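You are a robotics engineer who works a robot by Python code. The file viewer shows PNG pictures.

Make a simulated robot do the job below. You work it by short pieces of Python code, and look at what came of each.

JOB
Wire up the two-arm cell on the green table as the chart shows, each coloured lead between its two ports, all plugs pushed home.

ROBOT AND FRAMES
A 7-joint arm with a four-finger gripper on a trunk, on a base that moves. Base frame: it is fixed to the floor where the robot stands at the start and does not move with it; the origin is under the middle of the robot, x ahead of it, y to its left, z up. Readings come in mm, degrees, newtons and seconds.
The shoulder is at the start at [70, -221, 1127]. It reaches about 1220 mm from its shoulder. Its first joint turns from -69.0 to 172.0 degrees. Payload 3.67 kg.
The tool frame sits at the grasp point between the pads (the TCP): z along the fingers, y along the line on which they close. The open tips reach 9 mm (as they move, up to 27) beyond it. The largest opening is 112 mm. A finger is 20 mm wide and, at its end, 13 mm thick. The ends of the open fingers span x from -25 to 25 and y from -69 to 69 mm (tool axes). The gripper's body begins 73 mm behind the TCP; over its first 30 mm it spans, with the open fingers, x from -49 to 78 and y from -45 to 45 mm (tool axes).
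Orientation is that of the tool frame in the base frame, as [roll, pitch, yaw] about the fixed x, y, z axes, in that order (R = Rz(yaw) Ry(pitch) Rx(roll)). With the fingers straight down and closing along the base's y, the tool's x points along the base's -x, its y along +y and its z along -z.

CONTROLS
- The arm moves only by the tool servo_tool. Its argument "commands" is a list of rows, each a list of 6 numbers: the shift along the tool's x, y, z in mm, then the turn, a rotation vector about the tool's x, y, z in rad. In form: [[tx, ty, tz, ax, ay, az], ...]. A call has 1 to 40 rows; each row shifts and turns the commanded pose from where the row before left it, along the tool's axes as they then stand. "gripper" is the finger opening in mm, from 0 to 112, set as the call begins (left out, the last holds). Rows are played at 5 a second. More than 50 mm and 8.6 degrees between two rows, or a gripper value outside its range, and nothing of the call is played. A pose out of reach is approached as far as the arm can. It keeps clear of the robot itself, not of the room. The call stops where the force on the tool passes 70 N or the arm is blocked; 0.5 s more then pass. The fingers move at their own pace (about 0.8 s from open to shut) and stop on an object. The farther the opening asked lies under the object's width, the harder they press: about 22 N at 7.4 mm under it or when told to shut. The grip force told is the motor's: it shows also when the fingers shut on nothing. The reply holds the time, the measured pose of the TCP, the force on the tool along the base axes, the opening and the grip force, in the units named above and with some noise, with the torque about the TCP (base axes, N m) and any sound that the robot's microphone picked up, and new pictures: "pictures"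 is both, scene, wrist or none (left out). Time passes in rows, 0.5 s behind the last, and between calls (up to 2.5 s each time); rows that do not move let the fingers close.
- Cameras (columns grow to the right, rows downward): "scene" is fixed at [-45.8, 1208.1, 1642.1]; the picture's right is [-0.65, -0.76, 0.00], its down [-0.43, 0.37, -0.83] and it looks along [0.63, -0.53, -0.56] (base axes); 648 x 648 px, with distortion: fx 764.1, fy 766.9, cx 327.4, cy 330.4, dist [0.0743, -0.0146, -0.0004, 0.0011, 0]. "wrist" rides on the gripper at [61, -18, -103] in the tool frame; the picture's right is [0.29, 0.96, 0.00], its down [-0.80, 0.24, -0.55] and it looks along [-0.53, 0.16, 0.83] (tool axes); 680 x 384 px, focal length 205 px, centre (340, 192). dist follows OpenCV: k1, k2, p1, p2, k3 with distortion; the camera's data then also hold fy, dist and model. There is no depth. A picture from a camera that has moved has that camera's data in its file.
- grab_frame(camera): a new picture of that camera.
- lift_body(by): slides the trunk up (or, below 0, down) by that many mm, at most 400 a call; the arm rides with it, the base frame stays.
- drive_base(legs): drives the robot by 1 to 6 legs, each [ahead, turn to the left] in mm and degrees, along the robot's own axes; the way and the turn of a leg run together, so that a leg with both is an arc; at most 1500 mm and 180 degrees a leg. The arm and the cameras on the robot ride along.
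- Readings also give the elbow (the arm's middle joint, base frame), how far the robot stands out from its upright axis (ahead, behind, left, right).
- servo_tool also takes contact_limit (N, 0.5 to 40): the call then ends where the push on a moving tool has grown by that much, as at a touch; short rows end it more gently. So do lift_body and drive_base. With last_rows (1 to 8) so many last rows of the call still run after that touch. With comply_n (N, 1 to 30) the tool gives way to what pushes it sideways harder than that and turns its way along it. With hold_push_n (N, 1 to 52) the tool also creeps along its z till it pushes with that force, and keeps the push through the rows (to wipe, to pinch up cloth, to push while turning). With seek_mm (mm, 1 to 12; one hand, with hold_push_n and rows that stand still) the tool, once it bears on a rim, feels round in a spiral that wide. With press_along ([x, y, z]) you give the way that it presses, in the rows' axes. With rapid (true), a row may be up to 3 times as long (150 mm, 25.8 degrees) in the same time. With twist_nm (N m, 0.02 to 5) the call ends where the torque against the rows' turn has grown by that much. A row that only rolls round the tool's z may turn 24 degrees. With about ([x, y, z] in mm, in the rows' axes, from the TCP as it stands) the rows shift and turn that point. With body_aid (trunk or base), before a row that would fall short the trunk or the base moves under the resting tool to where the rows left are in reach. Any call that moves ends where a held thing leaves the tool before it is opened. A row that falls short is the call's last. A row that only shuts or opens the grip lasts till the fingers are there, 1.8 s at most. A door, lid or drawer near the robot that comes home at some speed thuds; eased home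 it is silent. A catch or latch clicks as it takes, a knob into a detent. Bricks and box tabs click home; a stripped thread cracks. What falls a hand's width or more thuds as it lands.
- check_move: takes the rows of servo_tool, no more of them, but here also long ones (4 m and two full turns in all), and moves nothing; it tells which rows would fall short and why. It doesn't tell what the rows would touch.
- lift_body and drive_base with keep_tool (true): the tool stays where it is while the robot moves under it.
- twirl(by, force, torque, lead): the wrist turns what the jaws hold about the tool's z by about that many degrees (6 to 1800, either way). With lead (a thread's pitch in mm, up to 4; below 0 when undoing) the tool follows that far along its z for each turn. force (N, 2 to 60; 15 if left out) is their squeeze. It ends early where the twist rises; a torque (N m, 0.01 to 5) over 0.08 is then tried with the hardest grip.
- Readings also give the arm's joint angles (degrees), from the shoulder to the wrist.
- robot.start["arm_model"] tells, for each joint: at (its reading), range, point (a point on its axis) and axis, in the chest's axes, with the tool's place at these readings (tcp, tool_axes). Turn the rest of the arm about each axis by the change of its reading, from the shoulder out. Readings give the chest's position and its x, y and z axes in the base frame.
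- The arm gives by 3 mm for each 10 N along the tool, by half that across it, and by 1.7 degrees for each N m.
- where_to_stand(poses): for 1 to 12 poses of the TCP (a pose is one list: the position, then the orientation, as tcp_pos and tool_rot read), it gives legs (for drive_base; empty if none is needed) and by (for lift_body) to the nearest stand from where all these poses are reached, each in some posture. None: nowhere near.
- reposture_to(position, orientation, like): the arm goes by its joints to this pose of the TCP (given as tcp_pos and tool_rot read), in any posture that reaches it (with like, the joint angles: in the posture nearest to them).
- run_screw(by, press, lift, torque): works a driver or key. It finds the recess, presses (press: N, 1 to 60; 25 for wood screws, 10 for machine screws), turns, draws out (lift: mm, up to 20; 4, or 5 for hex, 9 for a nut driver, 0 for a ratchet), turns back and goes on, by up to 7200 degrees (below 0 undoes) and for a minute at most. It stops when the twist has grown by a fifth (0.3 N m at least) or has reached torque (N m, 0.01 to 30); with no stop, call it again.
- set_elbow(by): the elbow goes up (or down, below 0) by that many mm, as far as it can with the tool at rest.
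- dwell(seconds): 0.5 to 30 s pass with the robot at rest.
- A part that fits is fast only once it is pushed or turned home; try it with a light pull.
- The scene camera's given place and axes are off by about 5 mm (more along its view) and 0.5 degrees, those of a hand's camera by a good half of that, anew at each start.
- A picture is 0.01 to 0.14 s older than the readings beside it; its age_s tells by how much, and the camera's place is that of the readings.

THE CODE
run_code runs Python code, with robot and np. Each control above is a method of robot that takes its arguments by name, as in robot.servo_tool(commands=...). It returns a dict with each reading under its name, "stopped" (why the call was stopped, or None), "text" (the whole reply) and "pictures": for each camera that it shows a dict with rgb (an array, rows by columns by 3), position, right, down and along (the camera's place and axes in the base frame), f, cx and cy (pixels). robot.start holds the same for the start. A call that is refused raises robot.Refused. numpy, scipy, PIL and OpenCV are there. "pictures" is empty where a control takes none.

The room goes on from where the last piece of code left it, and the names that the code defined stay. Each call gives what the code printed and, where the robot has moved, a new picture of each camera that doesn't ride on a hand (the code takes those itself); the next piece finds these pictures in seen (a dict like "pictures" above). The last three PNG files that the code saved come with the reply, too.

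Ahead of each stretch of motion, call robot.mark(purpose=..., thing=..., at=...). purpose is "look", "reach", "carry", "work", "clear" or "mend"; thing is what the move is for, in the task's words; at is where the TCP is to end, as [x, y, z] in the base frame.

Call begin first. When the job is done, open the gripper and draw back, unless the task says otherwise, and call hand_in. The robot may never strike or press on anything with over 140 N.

Request:
begin()

```text
The code runs in /workdir/runs/start0.
clock: 0.0
tcp_pos: [734.7, -119.2, 1017.9]
tool_rot: [180.0, 0.0, 180.0]
force: [-0.5, -0.9, 0.1]
moment: [0.01, 0.01, 0.01]
opening: 111.7
gripper_force: 0.1
joint angles: [147.8, 0.3, 11.7, 102.7, -9.1, -46.0, 16.1]
elbow: [376.2, -216.7, 1547.6]
trunk travel left (down, up): [-575.0, 265.0]
robot x, y, heading: [-0.6, -0.0, 0.0]
stands out: [800.0, 280.0, 300.0, 300.0]
chest position: [0.1, 0.5, 1126.5]
chest axes: [[1.0, 0.0, -0.0002], [0.0, 1.0, 0.0002], [0.0002, -0.0002, 1.0]]
at 0 s; pictures: scene
```

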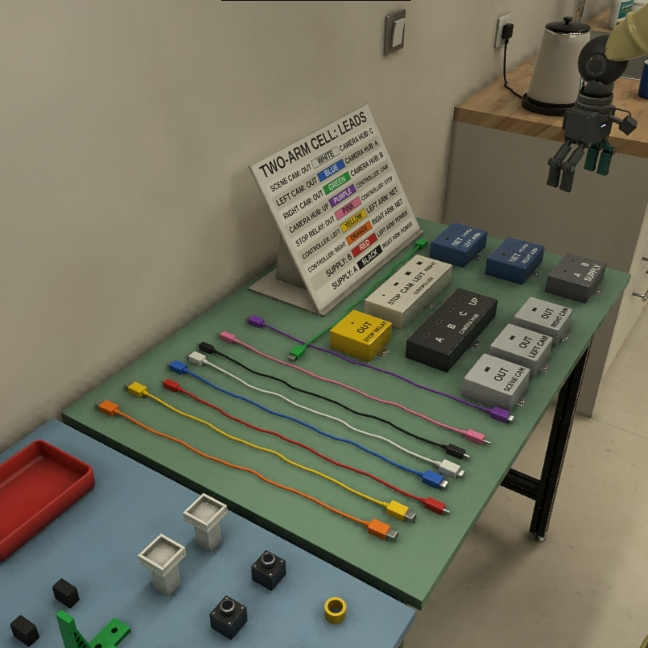

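```python
from PIL import Image
import cv2, json
print(robot.start.keys())
print(robot.start['arm_model'])
print(robot.start['text'])
r=robot.grab_frame(camera='wrist')
print(r.keys())
w=r['pictures']['wrist']
print({k:v for k,v in w.items() if k!='rgb'})
Image.fromarray(w['rgb']).resize((1360,768),Image.LANCZOS).save('w.png')
fr=[]
for i in range(8):
    s=robot.grab_frame(camera='scene')['pictures']['scene']
    fr.append(s['rgb'].astype(float))
print({k:v for k,v in s.items() if k!='rgb'})
S0=np.mean(fr,0).astype(np.uint8)
Image.fromarray(S0).crop((230,90,450,320)).resize((1100,1150),Image.LANCZOS).save('chart.png')
Image.fromarray(S0).crop((320,200,630,430)).resize((1395,1035),Image.LANCZOS).save('boxes.png')
```

```text
dict_keys(['stopped', 'text', 'clock', 'tcp_pos', 'tool_rot', 'force', 'moment', 'opening', 'gripper_force', 'joint angles', 'elbow', 'trunk travel left (down, up)', 'robot x, y, heading', 'stands out', 'chest position', 'chest axes', 'pictures', 'arm_model'])
{'at': [147.79, 0.32, 11.74, 102.74, -9.05, -46.0, 16.12], 'range': [[-66.0, 170.0], [-23.0, 147.0], [-147.0, 147.0], [2.0, 144.0], [-164.0, 164.0], [-115.0, 115.0], [-172.0, 172.0]], 'point': [[69.8, -135.9, 0.1], [69.8, -221.2, 0.1], [152.9, -222.1, 132.2], [377.2, -216.6, 421.1], [509.1, -184.5, 340.4], [734.7, -119.4, 113.7], [734.7, -119.4, 58.7]], 'axis': [[0.0, -1.0, 0.0002], [0.8462, -0.0001, -0.5329], [0.5329, -0.0055, 0.8462], [-0.1692, 0.9791, 0.1129], [0.6912, 0.1995, -0.6946], [0.2776, -0.9607, 0.0003], [0.0003, -0.0002, -1.0]], 'slides': [False, False, False, False, False, False, False], 'tcp': [734.7, -119.5, -107.8], 'tool_axes': [[-1.0, 0.0, -0.0003], [0.0, 1.0, -0.0002], [0.0003, -0.0002, -1.0]]}
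clock: 0.0
tcp_pos: [734.7, -119.2, 1017.9]
tool_rot: [180.0, 0.0, 180.0]
force: [-0.5, -0.9, 0.1]
moment: [0.01, 0.01, 0.01]
opening: 111.7
gripper_force: 0.1
joint angles: [147.8, 0.3, 11.7, 102.7, -9.1, -46.0, 16.1]
elbow: [376.2, -216.7, 1547.6]
trunk travel left (down, up): [-575.0, 265.0]
robot x, y, heading: [-0.6, -0.0, 0.0]
stands out: [800.0, 280.0, 300.0, 300.0]
chest position: [0.1, 0.5, 1126.5]
chest axes: [[1.0, 0.0, -0.0002], [0.0, 1.0, 0.0002], [0.0002, -0.0002, 1.0]]
dict_keys(['stopped', 'text', 'taken', 'pictures'])
{'position': array([ 674.6, -139.2, 1122.3]), 'right': array([-0.2871,  0.9579, -0.    ]), 'down': array([0.797 , 0.2389, 0.5546]), 'along': array([ 0.5313,  0.1592, -0.8321]), 'f': 204.7, 'cx': 340.0, 'cy': 192.0, 'age_s': 0.051}
{'position': array([ -45.8, 1208.1, 1642.1]), 'right': array([-0.6465, -0.7629,  0.    ]), 'down': array([-0.4308,  0.3651, -0.8253]), 'along': array([ 0.6296, -0.5336, -0.5647]), 'f': 764.1, 'cx': 327.4, 'cy': 330.4, 'fy': 766.9, 'dist': array([ 0.0743, -0.0146, -0.0004,  0.0011,  0.    ]), 'model': 'radial', 'age_s': 0.117}
at 0 s; pictures: w.png, chart.png, boxes.png
```

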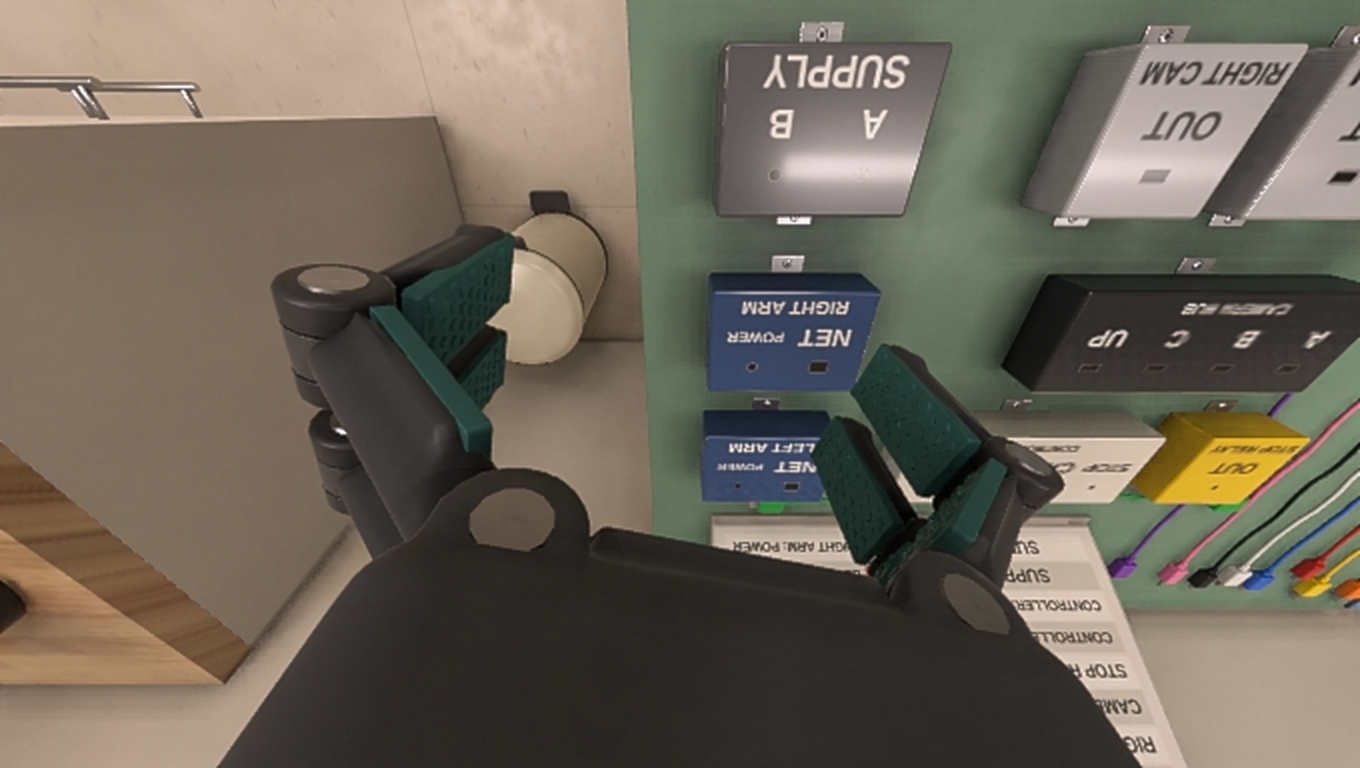

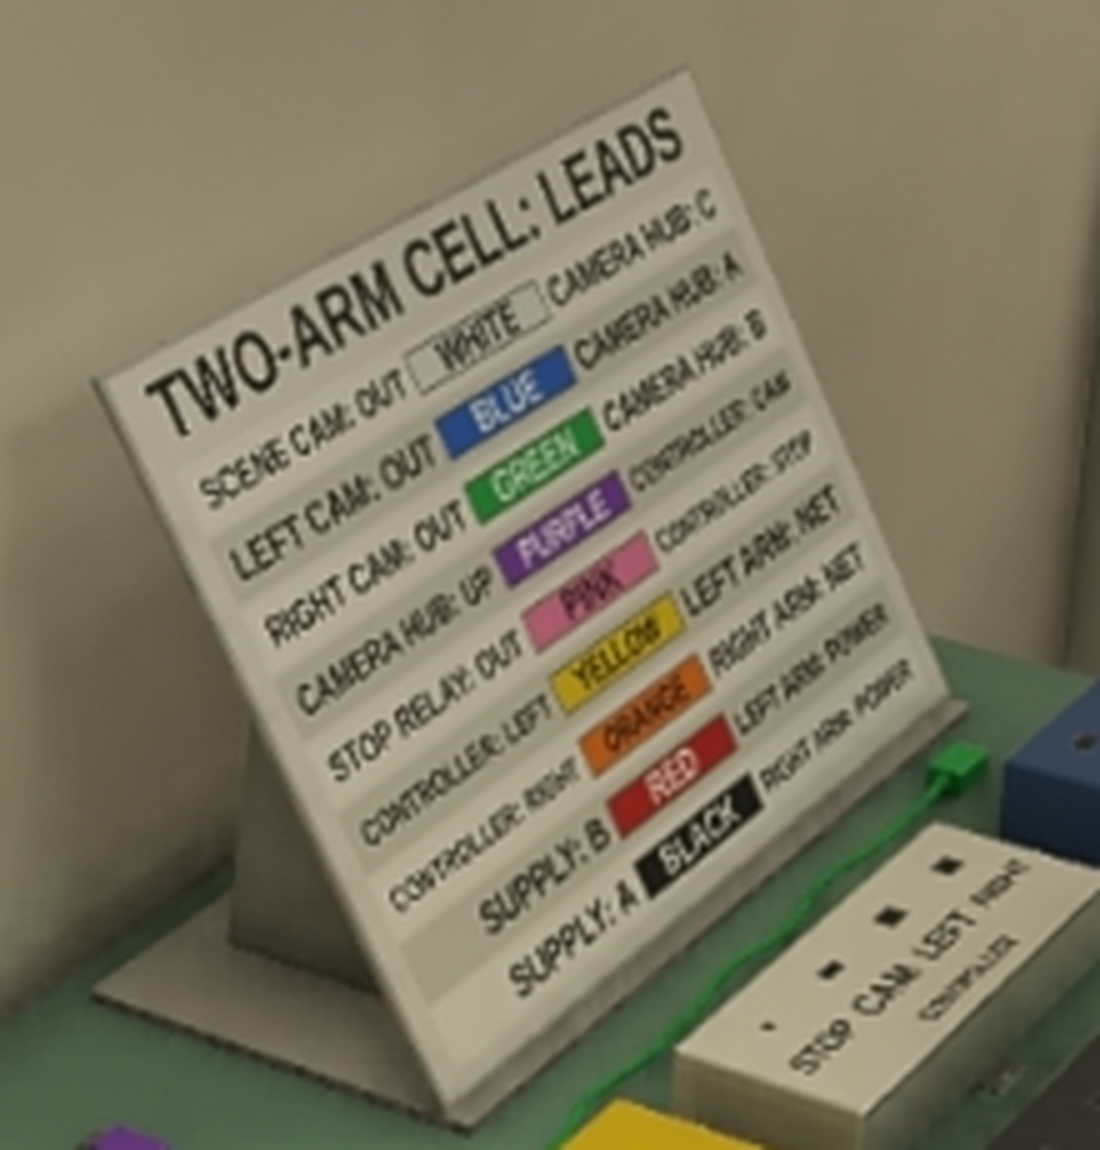

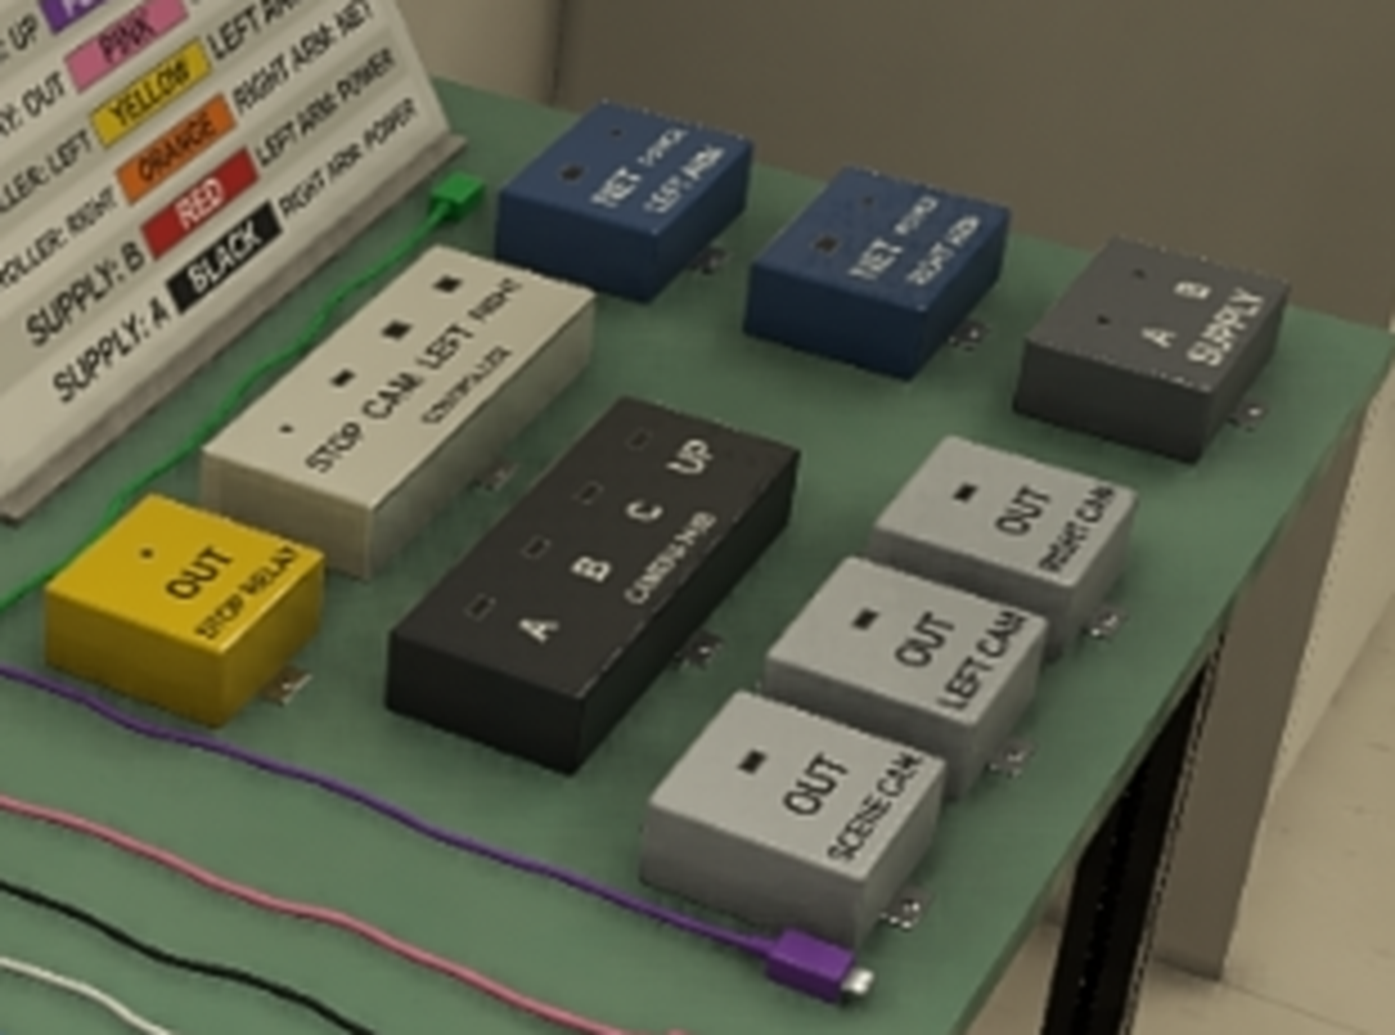

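```python
from scipy.spatial.transform import Rotation as Rot
from scipy.optimize import least_squares
np.set_printoptions(precision=2,suppress=True,linewidth=160)
SC=dict(s)
def avg(cam,n=6):
    fr=[]
    for i in range(n):
        p=robot.grab_frame(camera=cam)['pictures'][cam]
        fr.append(p['rgb'].astype(float))
    p=dict(p); p['rgb']=np.mean(fr,0).round().astype(np.uint8)
    return p
def Kd(c):
    K=np.array([[c['f'],0,c['cx']],[0,c.get('fy',c['f']),c['cy']],[0,0,1.]])
    return K,np.array(c.get('dist',np.zeros(5)),float)
def Rc(c): return np.array([c['right'],c['down'],c['along']],float)
def ray(c,uv):
    K,d=Kd(c)
    n=cv2.undistortPoints(np.array([[uv]],float),K,d)[0,0]
    v=Rc(c).T@np.array([n[0],n[1],1.]); return v/np.linalg.norm(v)
def proj(c,P):
    P=np.atleast_2d(np.array(P,float)); K,d=Kd(c)
    Q=(P-c['position'])@Rc(c).T
    return cv2.projectPoints(Q,np.zeros(3),np.zeros(3),K,d)[0][:,0].squeeze()
def onz(c,uv,z):
    v=ray(c,uv); return c['position']+v*(z-c['position'][2])/v[2]
def tri(obs):
    A=np.zeros((3,3));b=np.zeros(3)
    for c,uv in obs:
        v=ray(c,uv);M=np.eye(3)-np.outer(v,v);A+=M;b+=M@c['position']
    P=np.linalg.solve(A,b)
    return P,[np.round(proj(c,P)-uv,1) for c,uv in obs]
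def crop(c,box,k,name,grid=10):
    from PIL import ImageDraw
    im=Image.fromarray(c['rgb'] if isinstance(c,dict) else c).crop(box)
    im=im.resize((im.width*k,im.height*k),Image.BICUBIC)
    d=ImageDraw.Draw(im)
    if grid:
        for x in range((box[0]//grid+1)*grid,box[2],grid):
            X=(x-box[0]+.5)*k; d.line([X,0,X,8],fill=(255,255,0)); d.text((X+2,8),str(x),fill=(255,255,0))
        for y in range((box[1]//grid+1)*grid,box[3],grid):
            Y=(y-box[1]+.5)*k; d.line([0,Y,8,Y],fill=(255,255,0)); d.text((10,Y-5),str(y),fill=(255,255,0))
    if name: im.save(name)
    return im
SC=avg('scene',10); W0=avg('wrist',8)
crop(SC,(80,300,320,430),6,'a.png')
crop(SC,(350,390,530,555),7,'b.png')
crop(W0,(330,0,680,320),4,'c.png',20)
def s2(x,y): return (320+x/4.5-.5,200+y/4.5-.5)
def w2(x,y): return (x/2-.5,y/2-.5)
for n,a,b in [('supB',(1139,273),(774,175)),('supA',(1103,320),(862,175)),('Rnet',(826,243),(818,367)),('Rpow',(868,201),(752,367)),('Lnet',(571,173),(792,487)),('Lpow',(616,132),(738,487)),('Rcam',(965,492),(1154,177)),('Lcam',(866,619),(1343,178)),('UP',(639,439),(1090,368)),('A',(480,607),(1288,368)),('relay',(146,552),(1215,488)),('stop',(286,428),(1091,488))]:
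    print(n,*tri([(SC,s2(*a)),(W0,w2(*b))]))
```

```text
supB [689.24 -79.48 863.04] [array([0.7, 0.2]), array([0.1, 1.5])]
supA [674.66 -31.64 862.74] [array([0.6, 0.2]), array([-0. ,  1.2])]
Rnet [799.39   5.12 861.58] [array([1. , 0.9]), array([-0. ,  1.9])]
Rpow [813.15 -42.35 861.77] [array([0.9, 0.8]), array([-0. ,  1.7])]
Lnet [924.67  43.03 860.63] [array([0.8, 1.2]), array([-0.1,  1.7])]
Lpow [938.94  -5.14 861.02] [array([0.8, 1.3]), array([-0.1,  1.8])]
Rcam [627.39 129.23 861.66] [array([0.5, 0.2]), array([-0.2,  1. ])]
Lcam [596.15 233.51 861.31] [array([0.3, 0.1]), array([-0.1,  0.4])]
UP [741.31 200.73 861.13] [array([0.9, 0.8]), array([-0.1,  1.5])]
A [698.54 343.36 860.69] [array([0.9, 0.8]), array([-0.1,  1.4])]
relay [812.46 419.6  860.81] [array([0.9, 1.2]), array([0.2, 1.5])]
stop [845.45 309.5  860.55] [array([0.8, 1.1]), array([0.1, 1.4])]
at 0 s; pictures: a.png, b.png, c.png
```

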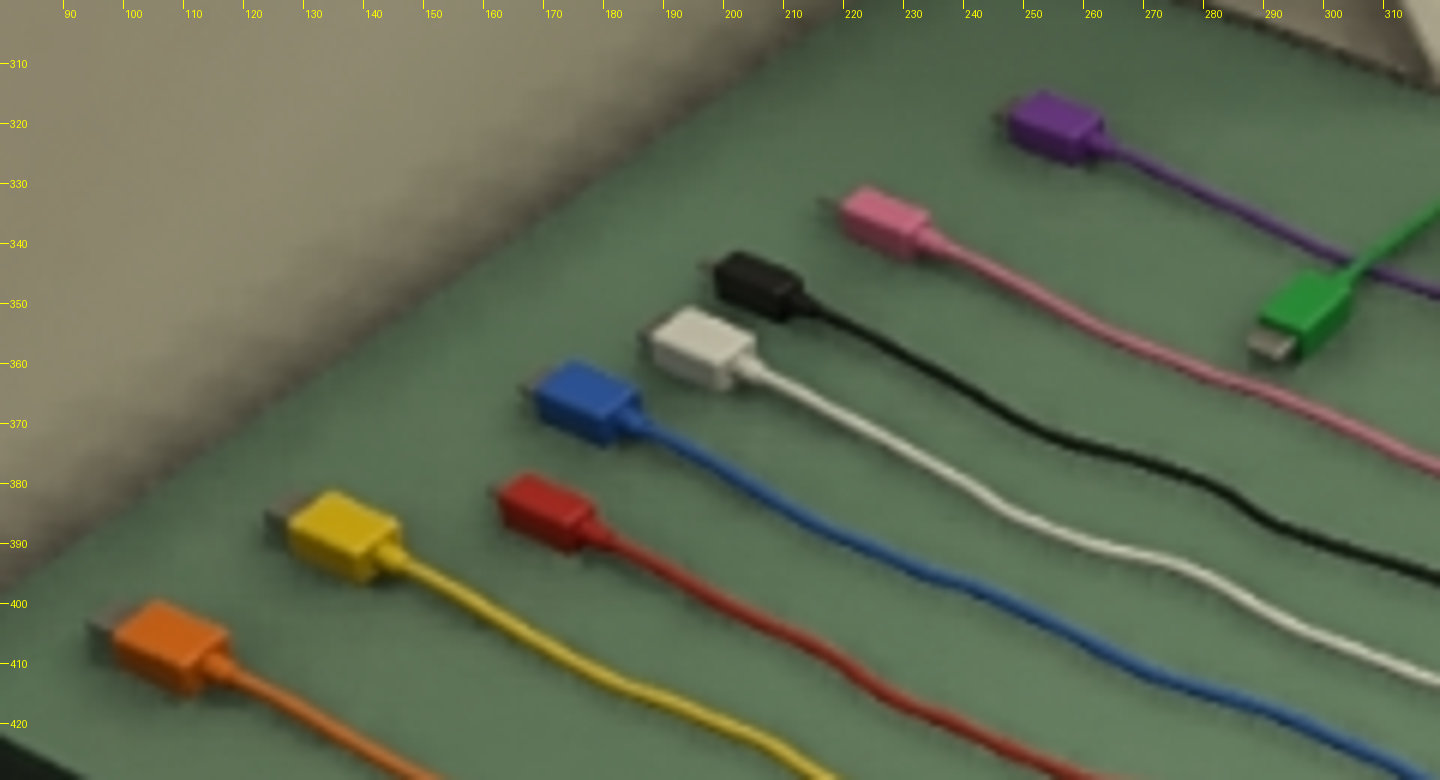

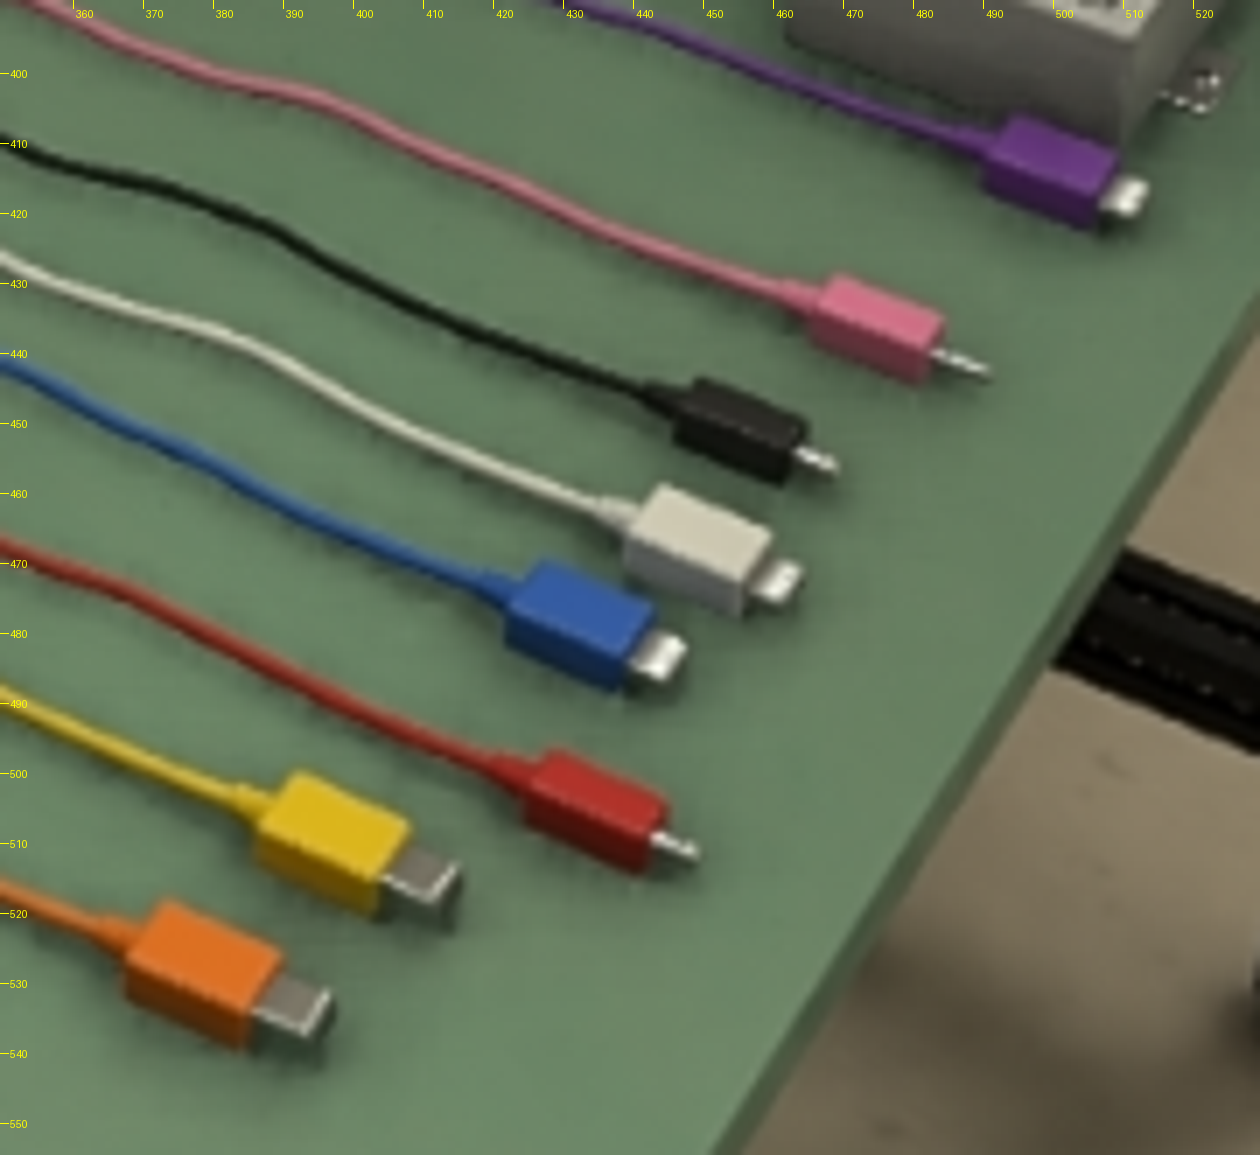

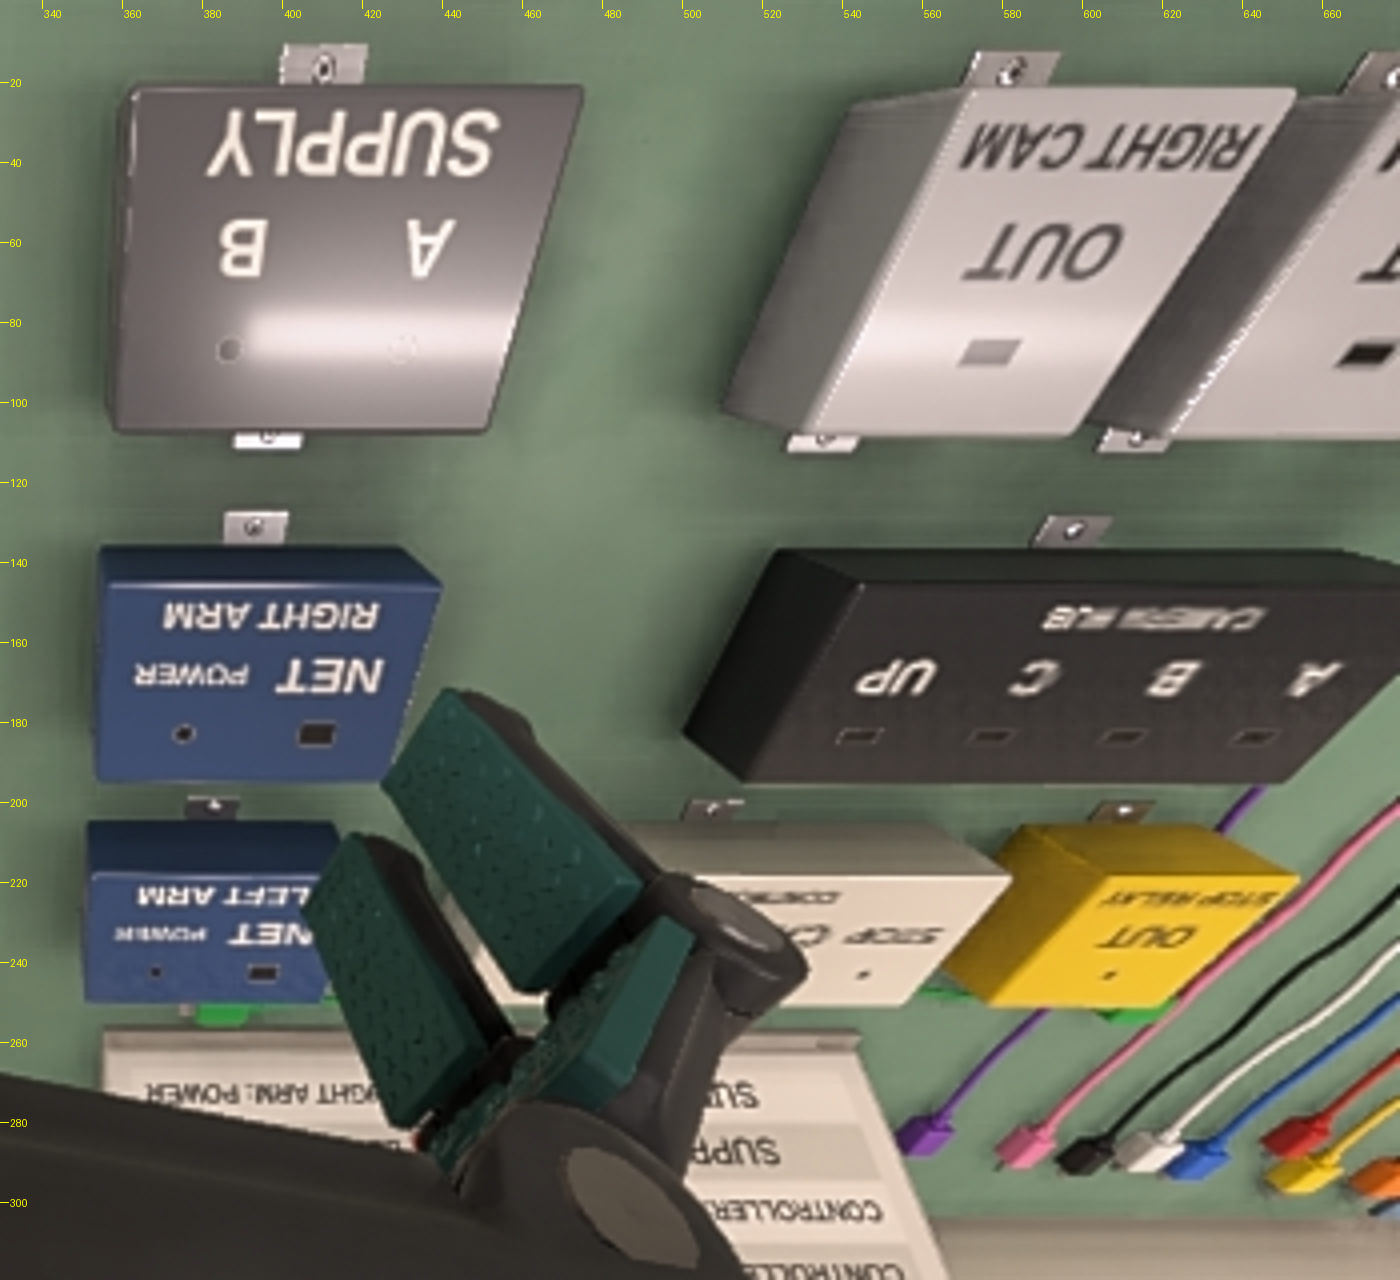

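```python
TH=np.radians(16.6)
U=np.array([np.cos(TH),np.sin(TH),0]);V=np.array([-np.sin(TH),np.cos(TH),0]);Z=np.array([0,0,1.])
RT=np.array([U,V,Z]).T
def T2B(p): return RT@np.array(p,float)
def B2T(p): return RT.T@np.array(p,float)
def ortho(c,z,ur,vr,k,name=None,grid=50):
    # picture: up = +u, left = +v
    from PIL import ImageDraw
    us=ur[1]-np.arange(int((ur[1]-ur[0])*k))/k; vs=vr[1]-np.arange(int((vr[1]-vr[0])*k))/k
    uu,vv=np.meshgrid(us,vs,indexing='ij')
    P=uu[...,None]*U+vv[...,None]*V+z*Z
    Q=(P-c['position'])@Rc(c).T
    x=Q[...,0]/Q[...,2];y=Q[...,1]/Q[...,2]
    K,d=Kd(c);r2=x*x+y*y;g=1+d[0]*r2+d[1]*r2*r2
    xd=x*g+2*d[2]*x*y+d[3]*(r2+2*x*x);yd=y*g+d[2]*(r2+2*y*y)+2*d[3]*x*y
    mx=(xd*K[0,0]+K[0,2]).astype(np.float32);my=(yd*K[1,1]+K[1,2]).astype(np.float32)
    mx[Q[...,2]<=0]=-10
    im=Image.fromarray(cv2.remap(c['rgb'],mx,my,cv2.INTER_CUBIC))
    dr=ImageDraw.Draw(im)
    if grid:
        for u in range(int(np.ceil(ur[0]/grid))*grid,int(ur[1])+1,grid):
            Y=(ur[1]-u)*k; dr.line([0,Y,10,Y],fill=(255,255,0)); dr.text((12,Y-5),str(u),fill=(255,255,0))
            for v in range(int(np.ceil(vr[0]/grid))*grid,int(vr[1])+1,grid):
                X=(vr[1]-v)*k; dr.ellipse([X-1,Y-1,X+1,Y+1],fill=(0,255,255))
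        for v in range(int(np.ceil(vr[0]/grid))*grid,int(vr[1])+1,grid):
            X=(vr[1]-v)*k; dr.line([X,0,X,10],fill=(255,255,0)); dr.text((X+2,10),str(v),fill=(255,255,0))
    if name: im.save(name)
    return im
for n,a,b in [('purple',(255.3,319.5),(561,282)),('pink',(227,334.5),(586,284)),('white',(196.5,355.5),(616,286)),('blue',(177,364.5),(629,288)),('yellow',(137,386.5),(656,291)),('screw',s2(1250,412),(410.5,16.5)),('screw',s2(1103,624),(582.5,17)),('screw',s2(965,333),(393,131)),('screw',s2(700,650),(598,132))]:
    P,e=tri([(SC,a),(W0,b)]);print(n,P,B2T(P),e)
ortho(SC,830,(520,1200),(-400,800),1.2,'a.png')
ortho(SC,861,(520,1050),(-400,350),1.8,'b.png')
ortho(W0,861,(520,1050),(-400,350),1.8,'c.png')
```

```text
purple [970.6  523.84 827.05] [1079.81  224.71  827.05] [array([1.6, 3. ]), array([0.5, 2.8])]
pink [961.28 594.28 827.08] [1090.99  294.88  827.08] [array([2.1, 3.8]), array([0.7, 3.4])]
white [943.97 672.13 827.17] [1096.65  374.43  827.17] [array([1.8, 3.2]), array([0.6, 2.8])]
blue [941.52 713.13 827.69] [1106.01  414.43  827.69] [array([2. , 3.6]), array([0.8, 3.1])]
yellow [931.92 796.21 827.27] [1120.54  496.78  827.27] [array([2.2, 3.9]), array([0.9, 3.1])]
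screw [618.62 -73.73 824.2 ] [ 571.78 -247.39  824.2 ] [array([0.8, 0.1]), array([0. , 1.6])]
screw [563.02 112.35 821.63] [571.65 -53.18 821.63] [array([0.8, 0.2]), array([-0.5,  1.6])]
screw [743.75 -36.62 822.38] [ 702.29 -247.58  822.38] [array([1.4, 0.8]), array([0. , 2.3])]
screw [656.66 253.75 821.88] [701.78  55.57 821.88] [array([0.8, 0.5]), array([-0.2,  1.2])]
at 0 s; pictures: a.png, b.png, c.png
```

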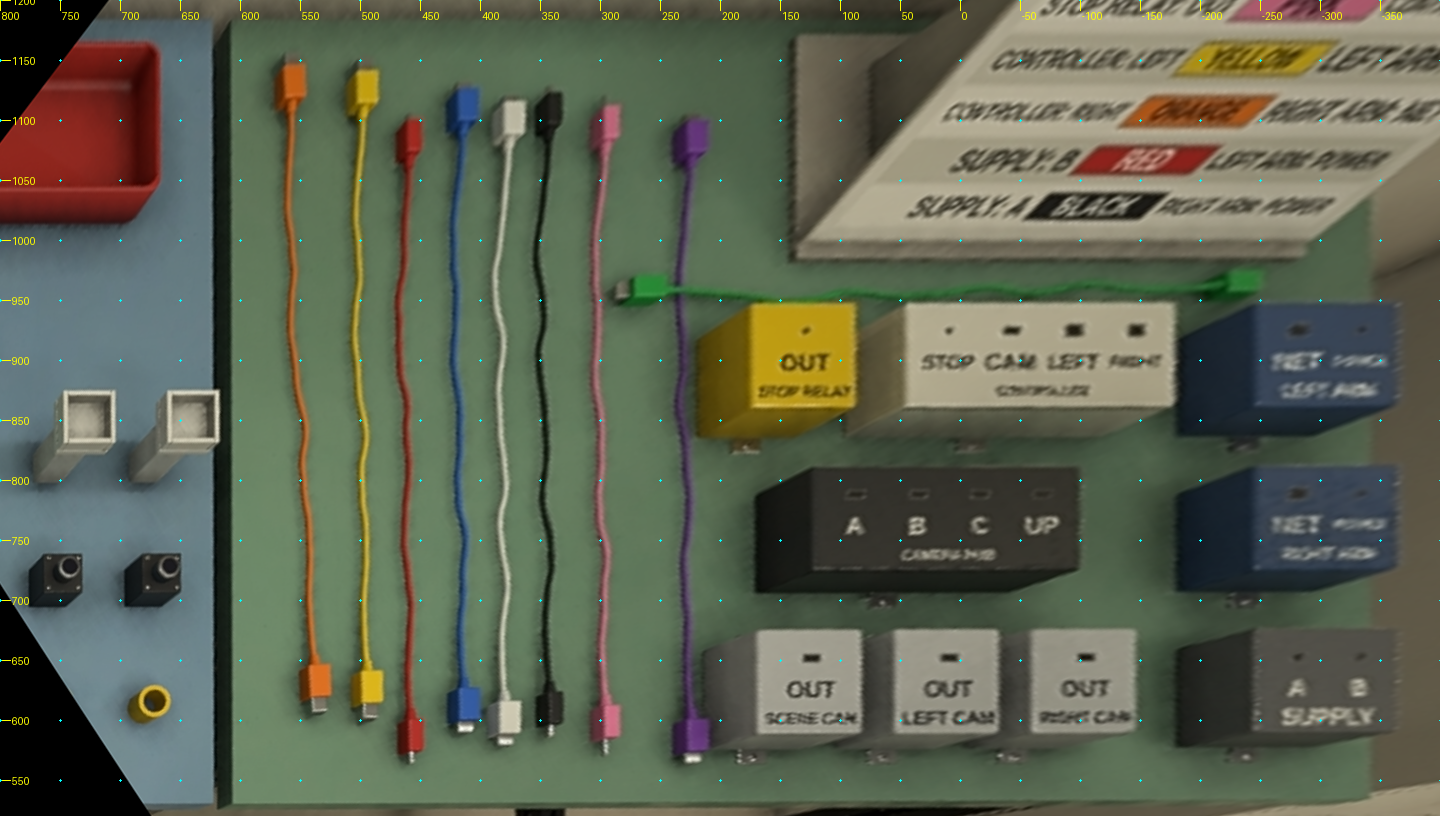

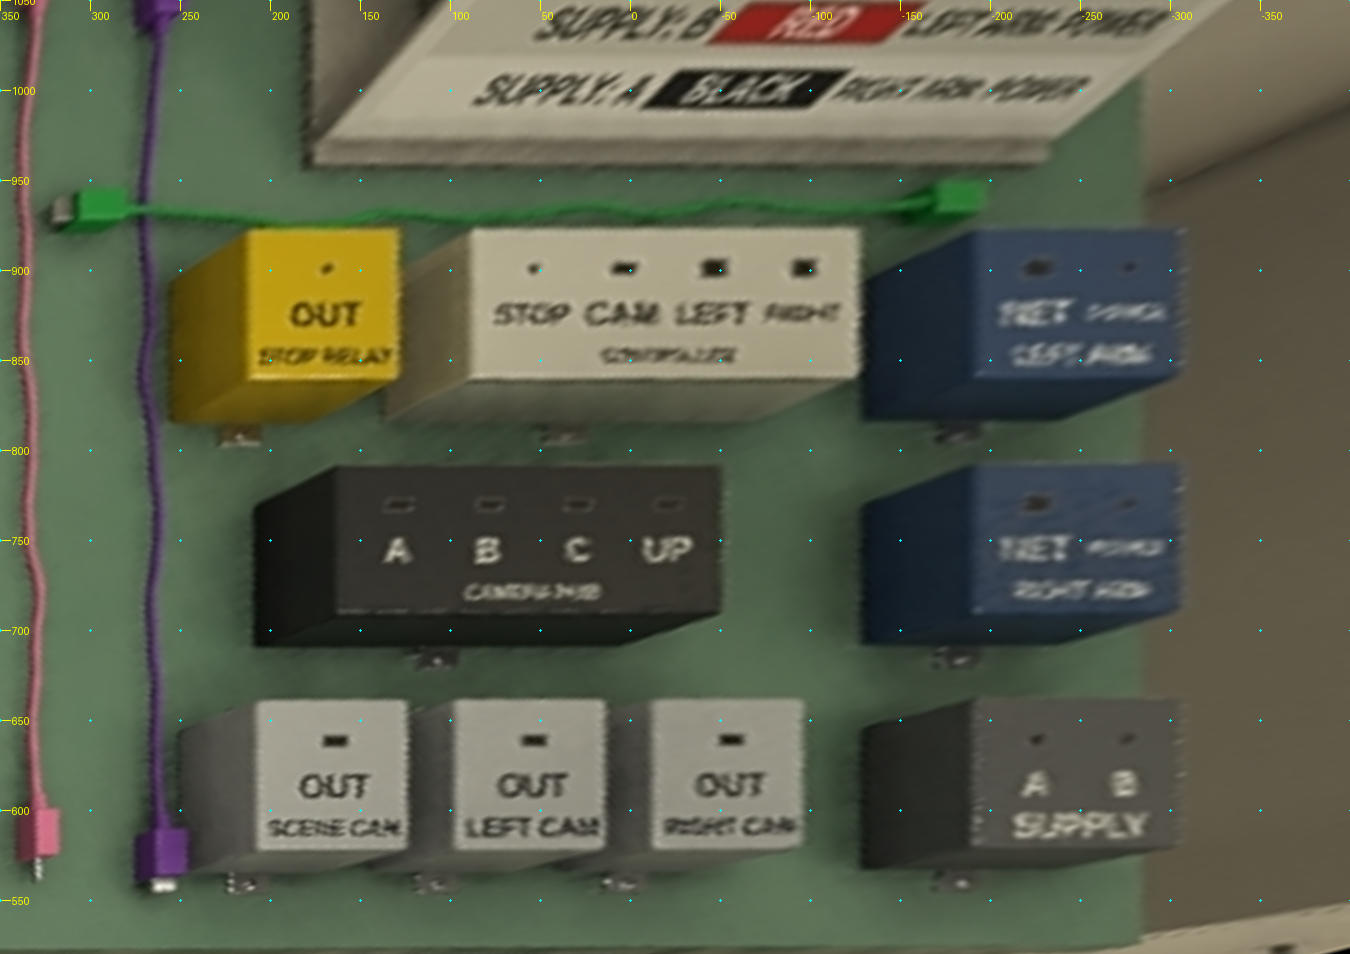

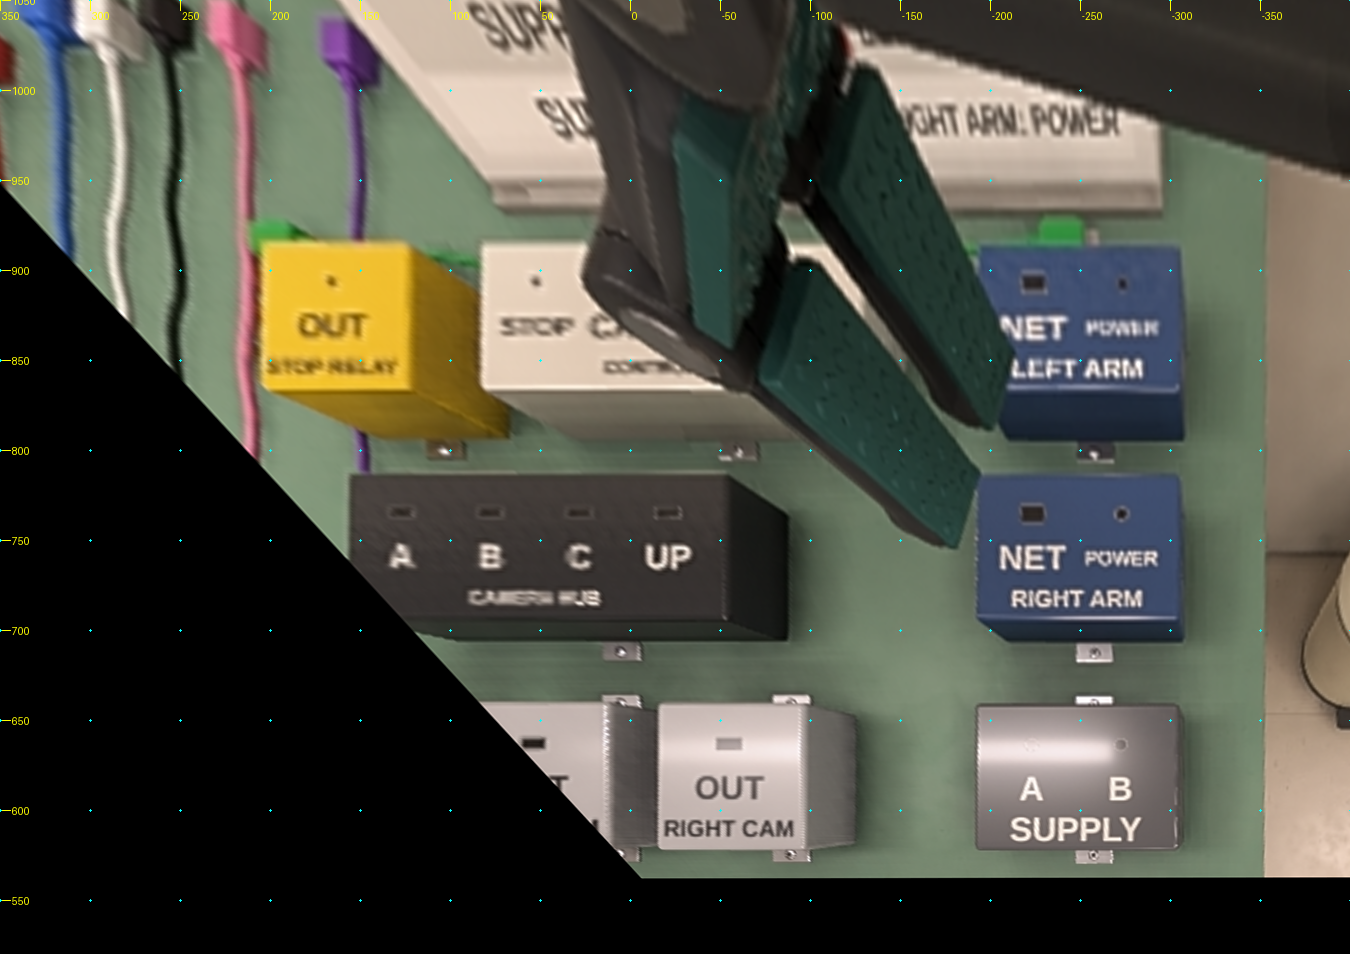

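```python
from PIL import ImageDraw
def Rof(rpy): return Rot.from_euler('xyz',rpy,degrees=True).as_matrix()
def rpyof(R): return Rot.from_matrix(R).as_euler('xyz',degrees=True)
p0=np.array(robot.start['tcp_pos']);R0=Rof(robot.start['tool_rot'])
def draw(im,c,box,k,segs,col=(255,0,0)):
    d=ImageDraw.Draw(im)
    for a,b in segs:
        A=(proj(c,a)-box[:2]+.5)*k;B=(proj(c,b)-box[:2]+.5)*k
        d.line([*A,*B],fill=col)
def boxsegs(lo,hi,R=np.eye(3),p=np.zeros(3)):
    import itertools
    cs=[np.array(t,float) for t in itertools.product(*zip(lo,hi))]
    return [(p+R@a,p+R@b) for i,a in enumerate(cs) for b in cs[i+1:] if (np.abs(a-b)>1e-9).sum()==1]
box=(528,10,648,210)
im=crop(SC,box,6,None); im2=im.copy()
draw(im2,SC,box,6,boxsegs((-49,-45,-103),(78,45,-73),R0,p0)+boxsegs((-25,-69,8),(25,69,9),R0,p0))
o=Image.new('RGB',(im.width*2,im.height));o.paste(im,(0,0));o.paste(im2,(im.width,0))
o=Image.fromarray((255*(np.array(o)/255.)**0.7).astype(np.uint8));o.save('a.png')
# chart corners
def ch(x,y): return (230+x/5-.5,90+y/5-.5)
def onv(c,uv,v):
    r_=B2T(ray(c,uv));p_=B2T(c['position']);return p_+r_*(v-p_[1])/r_[1]
for n,uv in [('base front left',ch(468,1132)),('base back left',ch(95,997)),('base front right',ch(968,712))]:
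    print(n,B2T(onz(SC,uv,821)))
for v in (145,):
    for n,uv in [('top left',ch(105,375)),('bottom left',ch(452,1100))]: print(n,onv(SC,uv,v))
print(onv(SC,ch(690,68),-275),onv(SC,ch(950,698),-275))
AM=robot.start['arm_model']
AX=np.array(AM['axis']);AX/=np.linalg.norm(AX,axis=1)[:,None];PT=np.array(AM['point']);Q0=np.array(AM['at']);RNG=np.array(AM['range'])
def fkc(q):
    R=np.eye(3);t=np.zeros(3);pts=[];axs=[]
    for i in range(7):
        pts.append(R@PT[i]+t);axs.append(R@AX[i])
        Ri=Rot.from_rotvec(AX[i]*np.radians(q[i]-Q0[i])).as_matrix()
        t=t+R@(PT[i]-Ri@PT[i]);R=R@Ri
    return R@np.array(AM['tcp'])+t,R@np.array(AM['tool_axes']).T,np.array(pts),np.array(axs)
print(fkc(Q0)[:2]); print(fkc(np.zeros(7)))
```

```text
base front left [991.31 128.42 821.  ]
base back left [1175.93  128.17  821.  ]
base front right [ 991.5  -296.12  821.  ]
top left [1136.82  145.   1104.51]
bottom left [987.65 145.   846.09]
[1139.86 -275.   1100.39] [ 991.19 -275.    837.3 ]
(array([ 734.7, -119.5, -107.8]), array([[-1.,  0.,  0.],
       [ 0.,  1., -0.],
       [-0., -0., -1.]]))
(array([   70.02,  -221.6 , -1221.4 ]), array([[-1., -0.,  0.],
       [-0.,  1., -0.],
       [-0., -0., -1.]]), array([[   69.8 ,  -135.9 ,     0.1 ],
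       [   69.79,  -221.2 ,     0.13],
       [   69.89,  -221.29,  -155.94],
       [   33.33,  -221.33,  -519.9 ],
       [   69.95,  -221.37,  -673.51],
       [   70.01,  -221.49,  -999.9 ],
       [   70.02,  -221.49, -1054.9 ]]), array([[ 0., -1.,  0.],
       [-1.,  0., -0.],
       [ 0., -0., -1.],
       [-0.,  1., -0.],
       [ 0., -0., -1.],
       [ 0., -1.,  0.],
       [ 0., -0., -1.]]))
at 0 s; pictures: a.png
```

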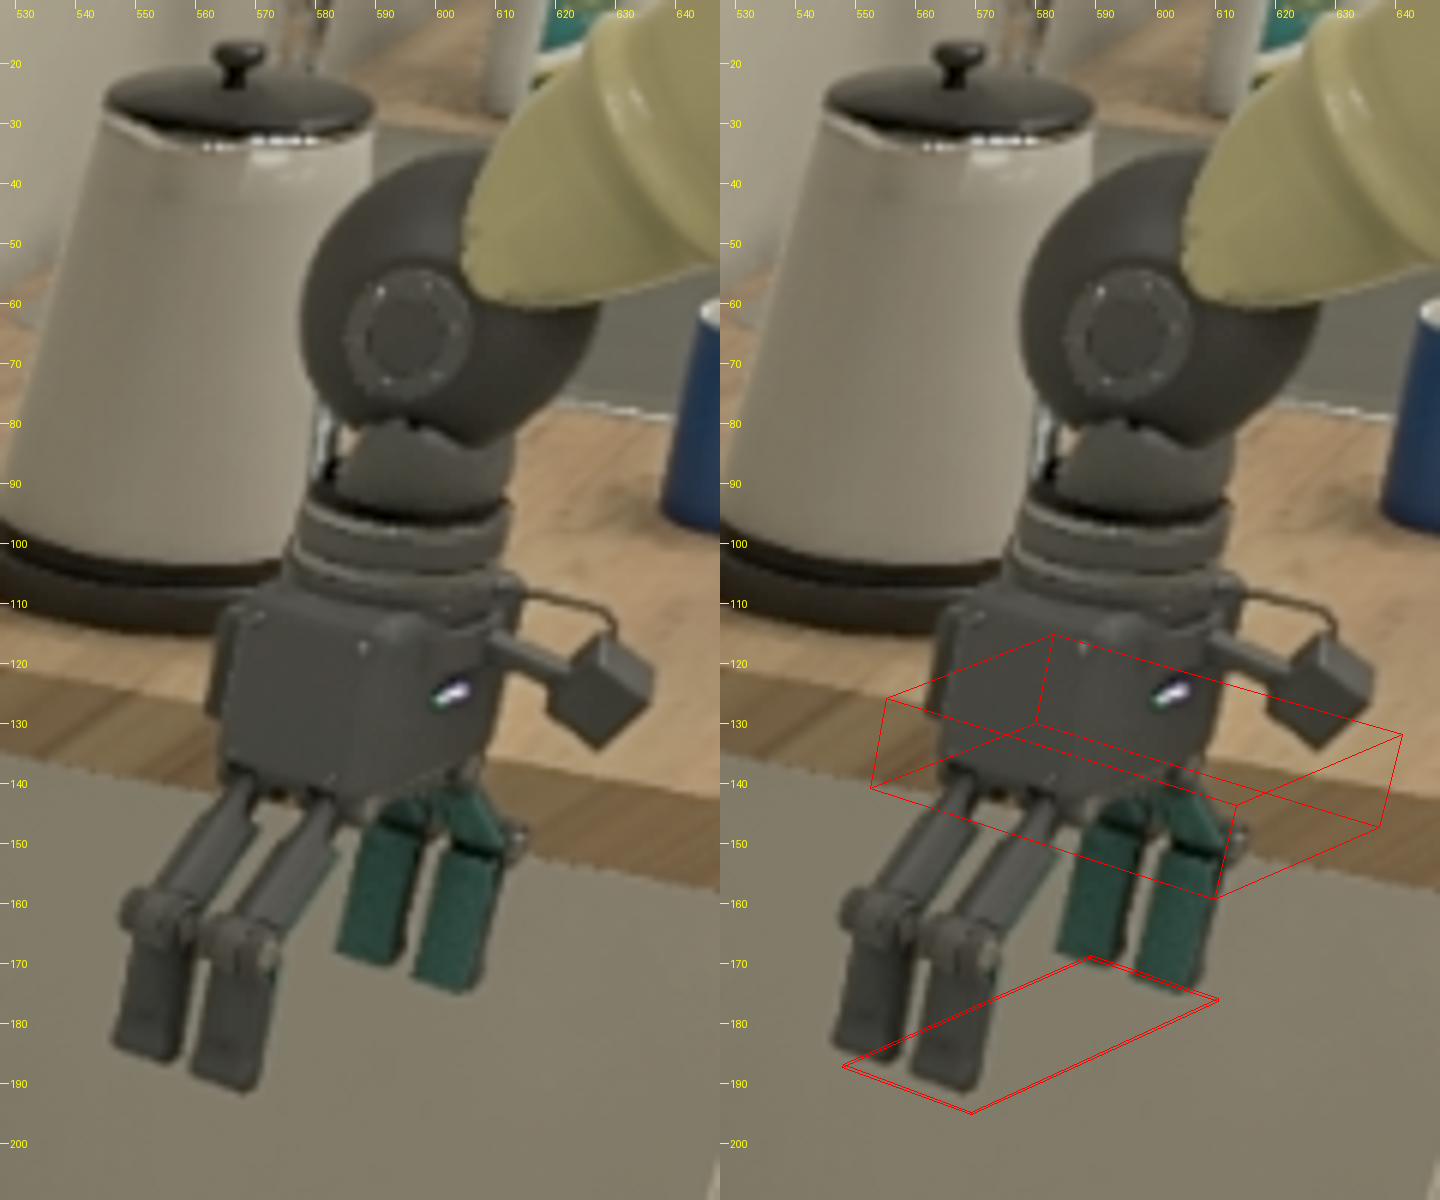

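```python
from scipy import ndimage as ndi
PORT={'scene':(638,164),'lcam':(638,54),'rcam':(638,-55),'supA':(638,-224),'supB':(638,-274),
'A':(768,128),'B':(768,78),'C':(768,28),'UP':(768,-22),'Rnet':(768,-224),'Rpow':(768,-274),
'relay':(898,168),'stop':(898,53),'cam':(898,3),'left':(898,-47),'right':(898,-97),'Lnet':(898,-224),'Lpow':(898,-274)}
ZB=861.
def portfind(c,uv,z=None,srch=7,hu=8,hv=12,k=3):
    z=ZB if z is None else z
    R_=26
    u0,v0=int(round(uv[0])),int(round(uv[1]))
    im=np.array(ortho(c,z,(u0-R_,u0+R_),(v0-R_,v0+R_),k,None,0)).astype(float).mean(2)
    g=im-ndi.gaussian_filter(im,4*k)
    best=(-9,0,0);sc={}
    for i in range(-srch*k,srch*k+1):
        for j in range(-srch*k,srch*k+1):
            y=R_*k+i;x=R_*k+j
            p=g[y-hu*k:y+hu*k+1,x-hv*k:x+hv*k+1];p=p-p.mean()
            s_=(p*p[::-1,::-1]).sum();sc[i,j]=s_
            if s_>best[0]: best=(s_,i,j,s_/(p*p).sum())
    _,i,j,q=best
    def sub(a,b,c_): return 0.5*(a-c_)/(a-2*b+c_) if a-2*b+c_<0 else 0
    di=sub(sc.get((i-1,j),0),sc[i,j],sc.get((i+1,j),0));dj=sub(sc.get((i,j-1),0),sc[i,j],sc.get((i,j+1),0))
    u=u0-(i+di)/k;v=v0-(j+dj)/k
    return np.array([u,v]),proj(c,T2B([u,v,z])),q
OS={};OW={}
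for n,uv in PORT.items():
    a=portfind(SC,uv);OS[n]=a[1]
    t=f'{n:6s} {a[0]} {a[2]:.2f}'
    if n not in('scene','cam','left','right','supA'):
        b=portfind(W0,(uv[0]-(uv[0]-638)/60,uv[1]));OW[n]=b[1];t+=f'   {b[0]} {b[2]:.2f}'
    print(t)
box=(180,100,480,300)
im=crop(W0,box,5,None,20)
segs=[]
for sy in(1,-1):
    for x0,x1 in((5,25),(-25,-5)):
        segs+=boxsegs((x0,sy*55.85,-30),(x1,sy*55.85,9),R0,p0)
draw(im,W0,box,5,segs);im.save('a.png')
print(R0.T@(W0['position']-p0),Rc(W0)@R0)
```

```text
scene  [638.5  163.93] 0.98
lcam   [638.84  53.5 ] 0.97   [637.41  53.4 ] 0.54
rcam   [639.21 -56.2 ] 0.98   [637.   -54.75] 0.92
supA   [ 639.47 -225.97] 0.92
supB   [ 639.87 -276.27] 0.94   [ 636.56 -272.41] 0.25
A      [769.71 128.54] 0.89   [765.8  127.34] 0.88
B      [769.94  78.14] 0.86   [765.64  78.06] 0.83
C      [769.98  28.75] 0.84   [765.35  28.72] 0.86
UP     [770.07 -21.03] 0.87   [765.37 -20.72] 0.82
Rnet   [ 770.54 -226.06] 0.88   [ 764.69 -223.51] 0.95
Rpow   [ 770.55 -276.98] 0.76   [ 764.72 -272.95] 0.96
relay  [900.97 168.43] 0.99   [893.92 165.98] 0.96
stop   [900.93  53.72] 0.96   [893.67  52.47] 0.97
cam    [901.08   3.38] 0.99
left   [901.21 -46.58] 0.98
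right  [901.23 -96.39] 0.97
Lnet   [ 901.23 -226.55] 0.92   [ 893.37 -224.1 ] 0.90
Lpow   [ 901.99 -277.28] 0.96   [ 892.4  -273.41] 0.93
[  60.1  -20.  -104.4] [[ 0.29  0.96  0.  ]
 [-0.8   0.24 -0.55]
 [-0.53  0.16  0.83]]
at 0 s; pictures: a.png
```

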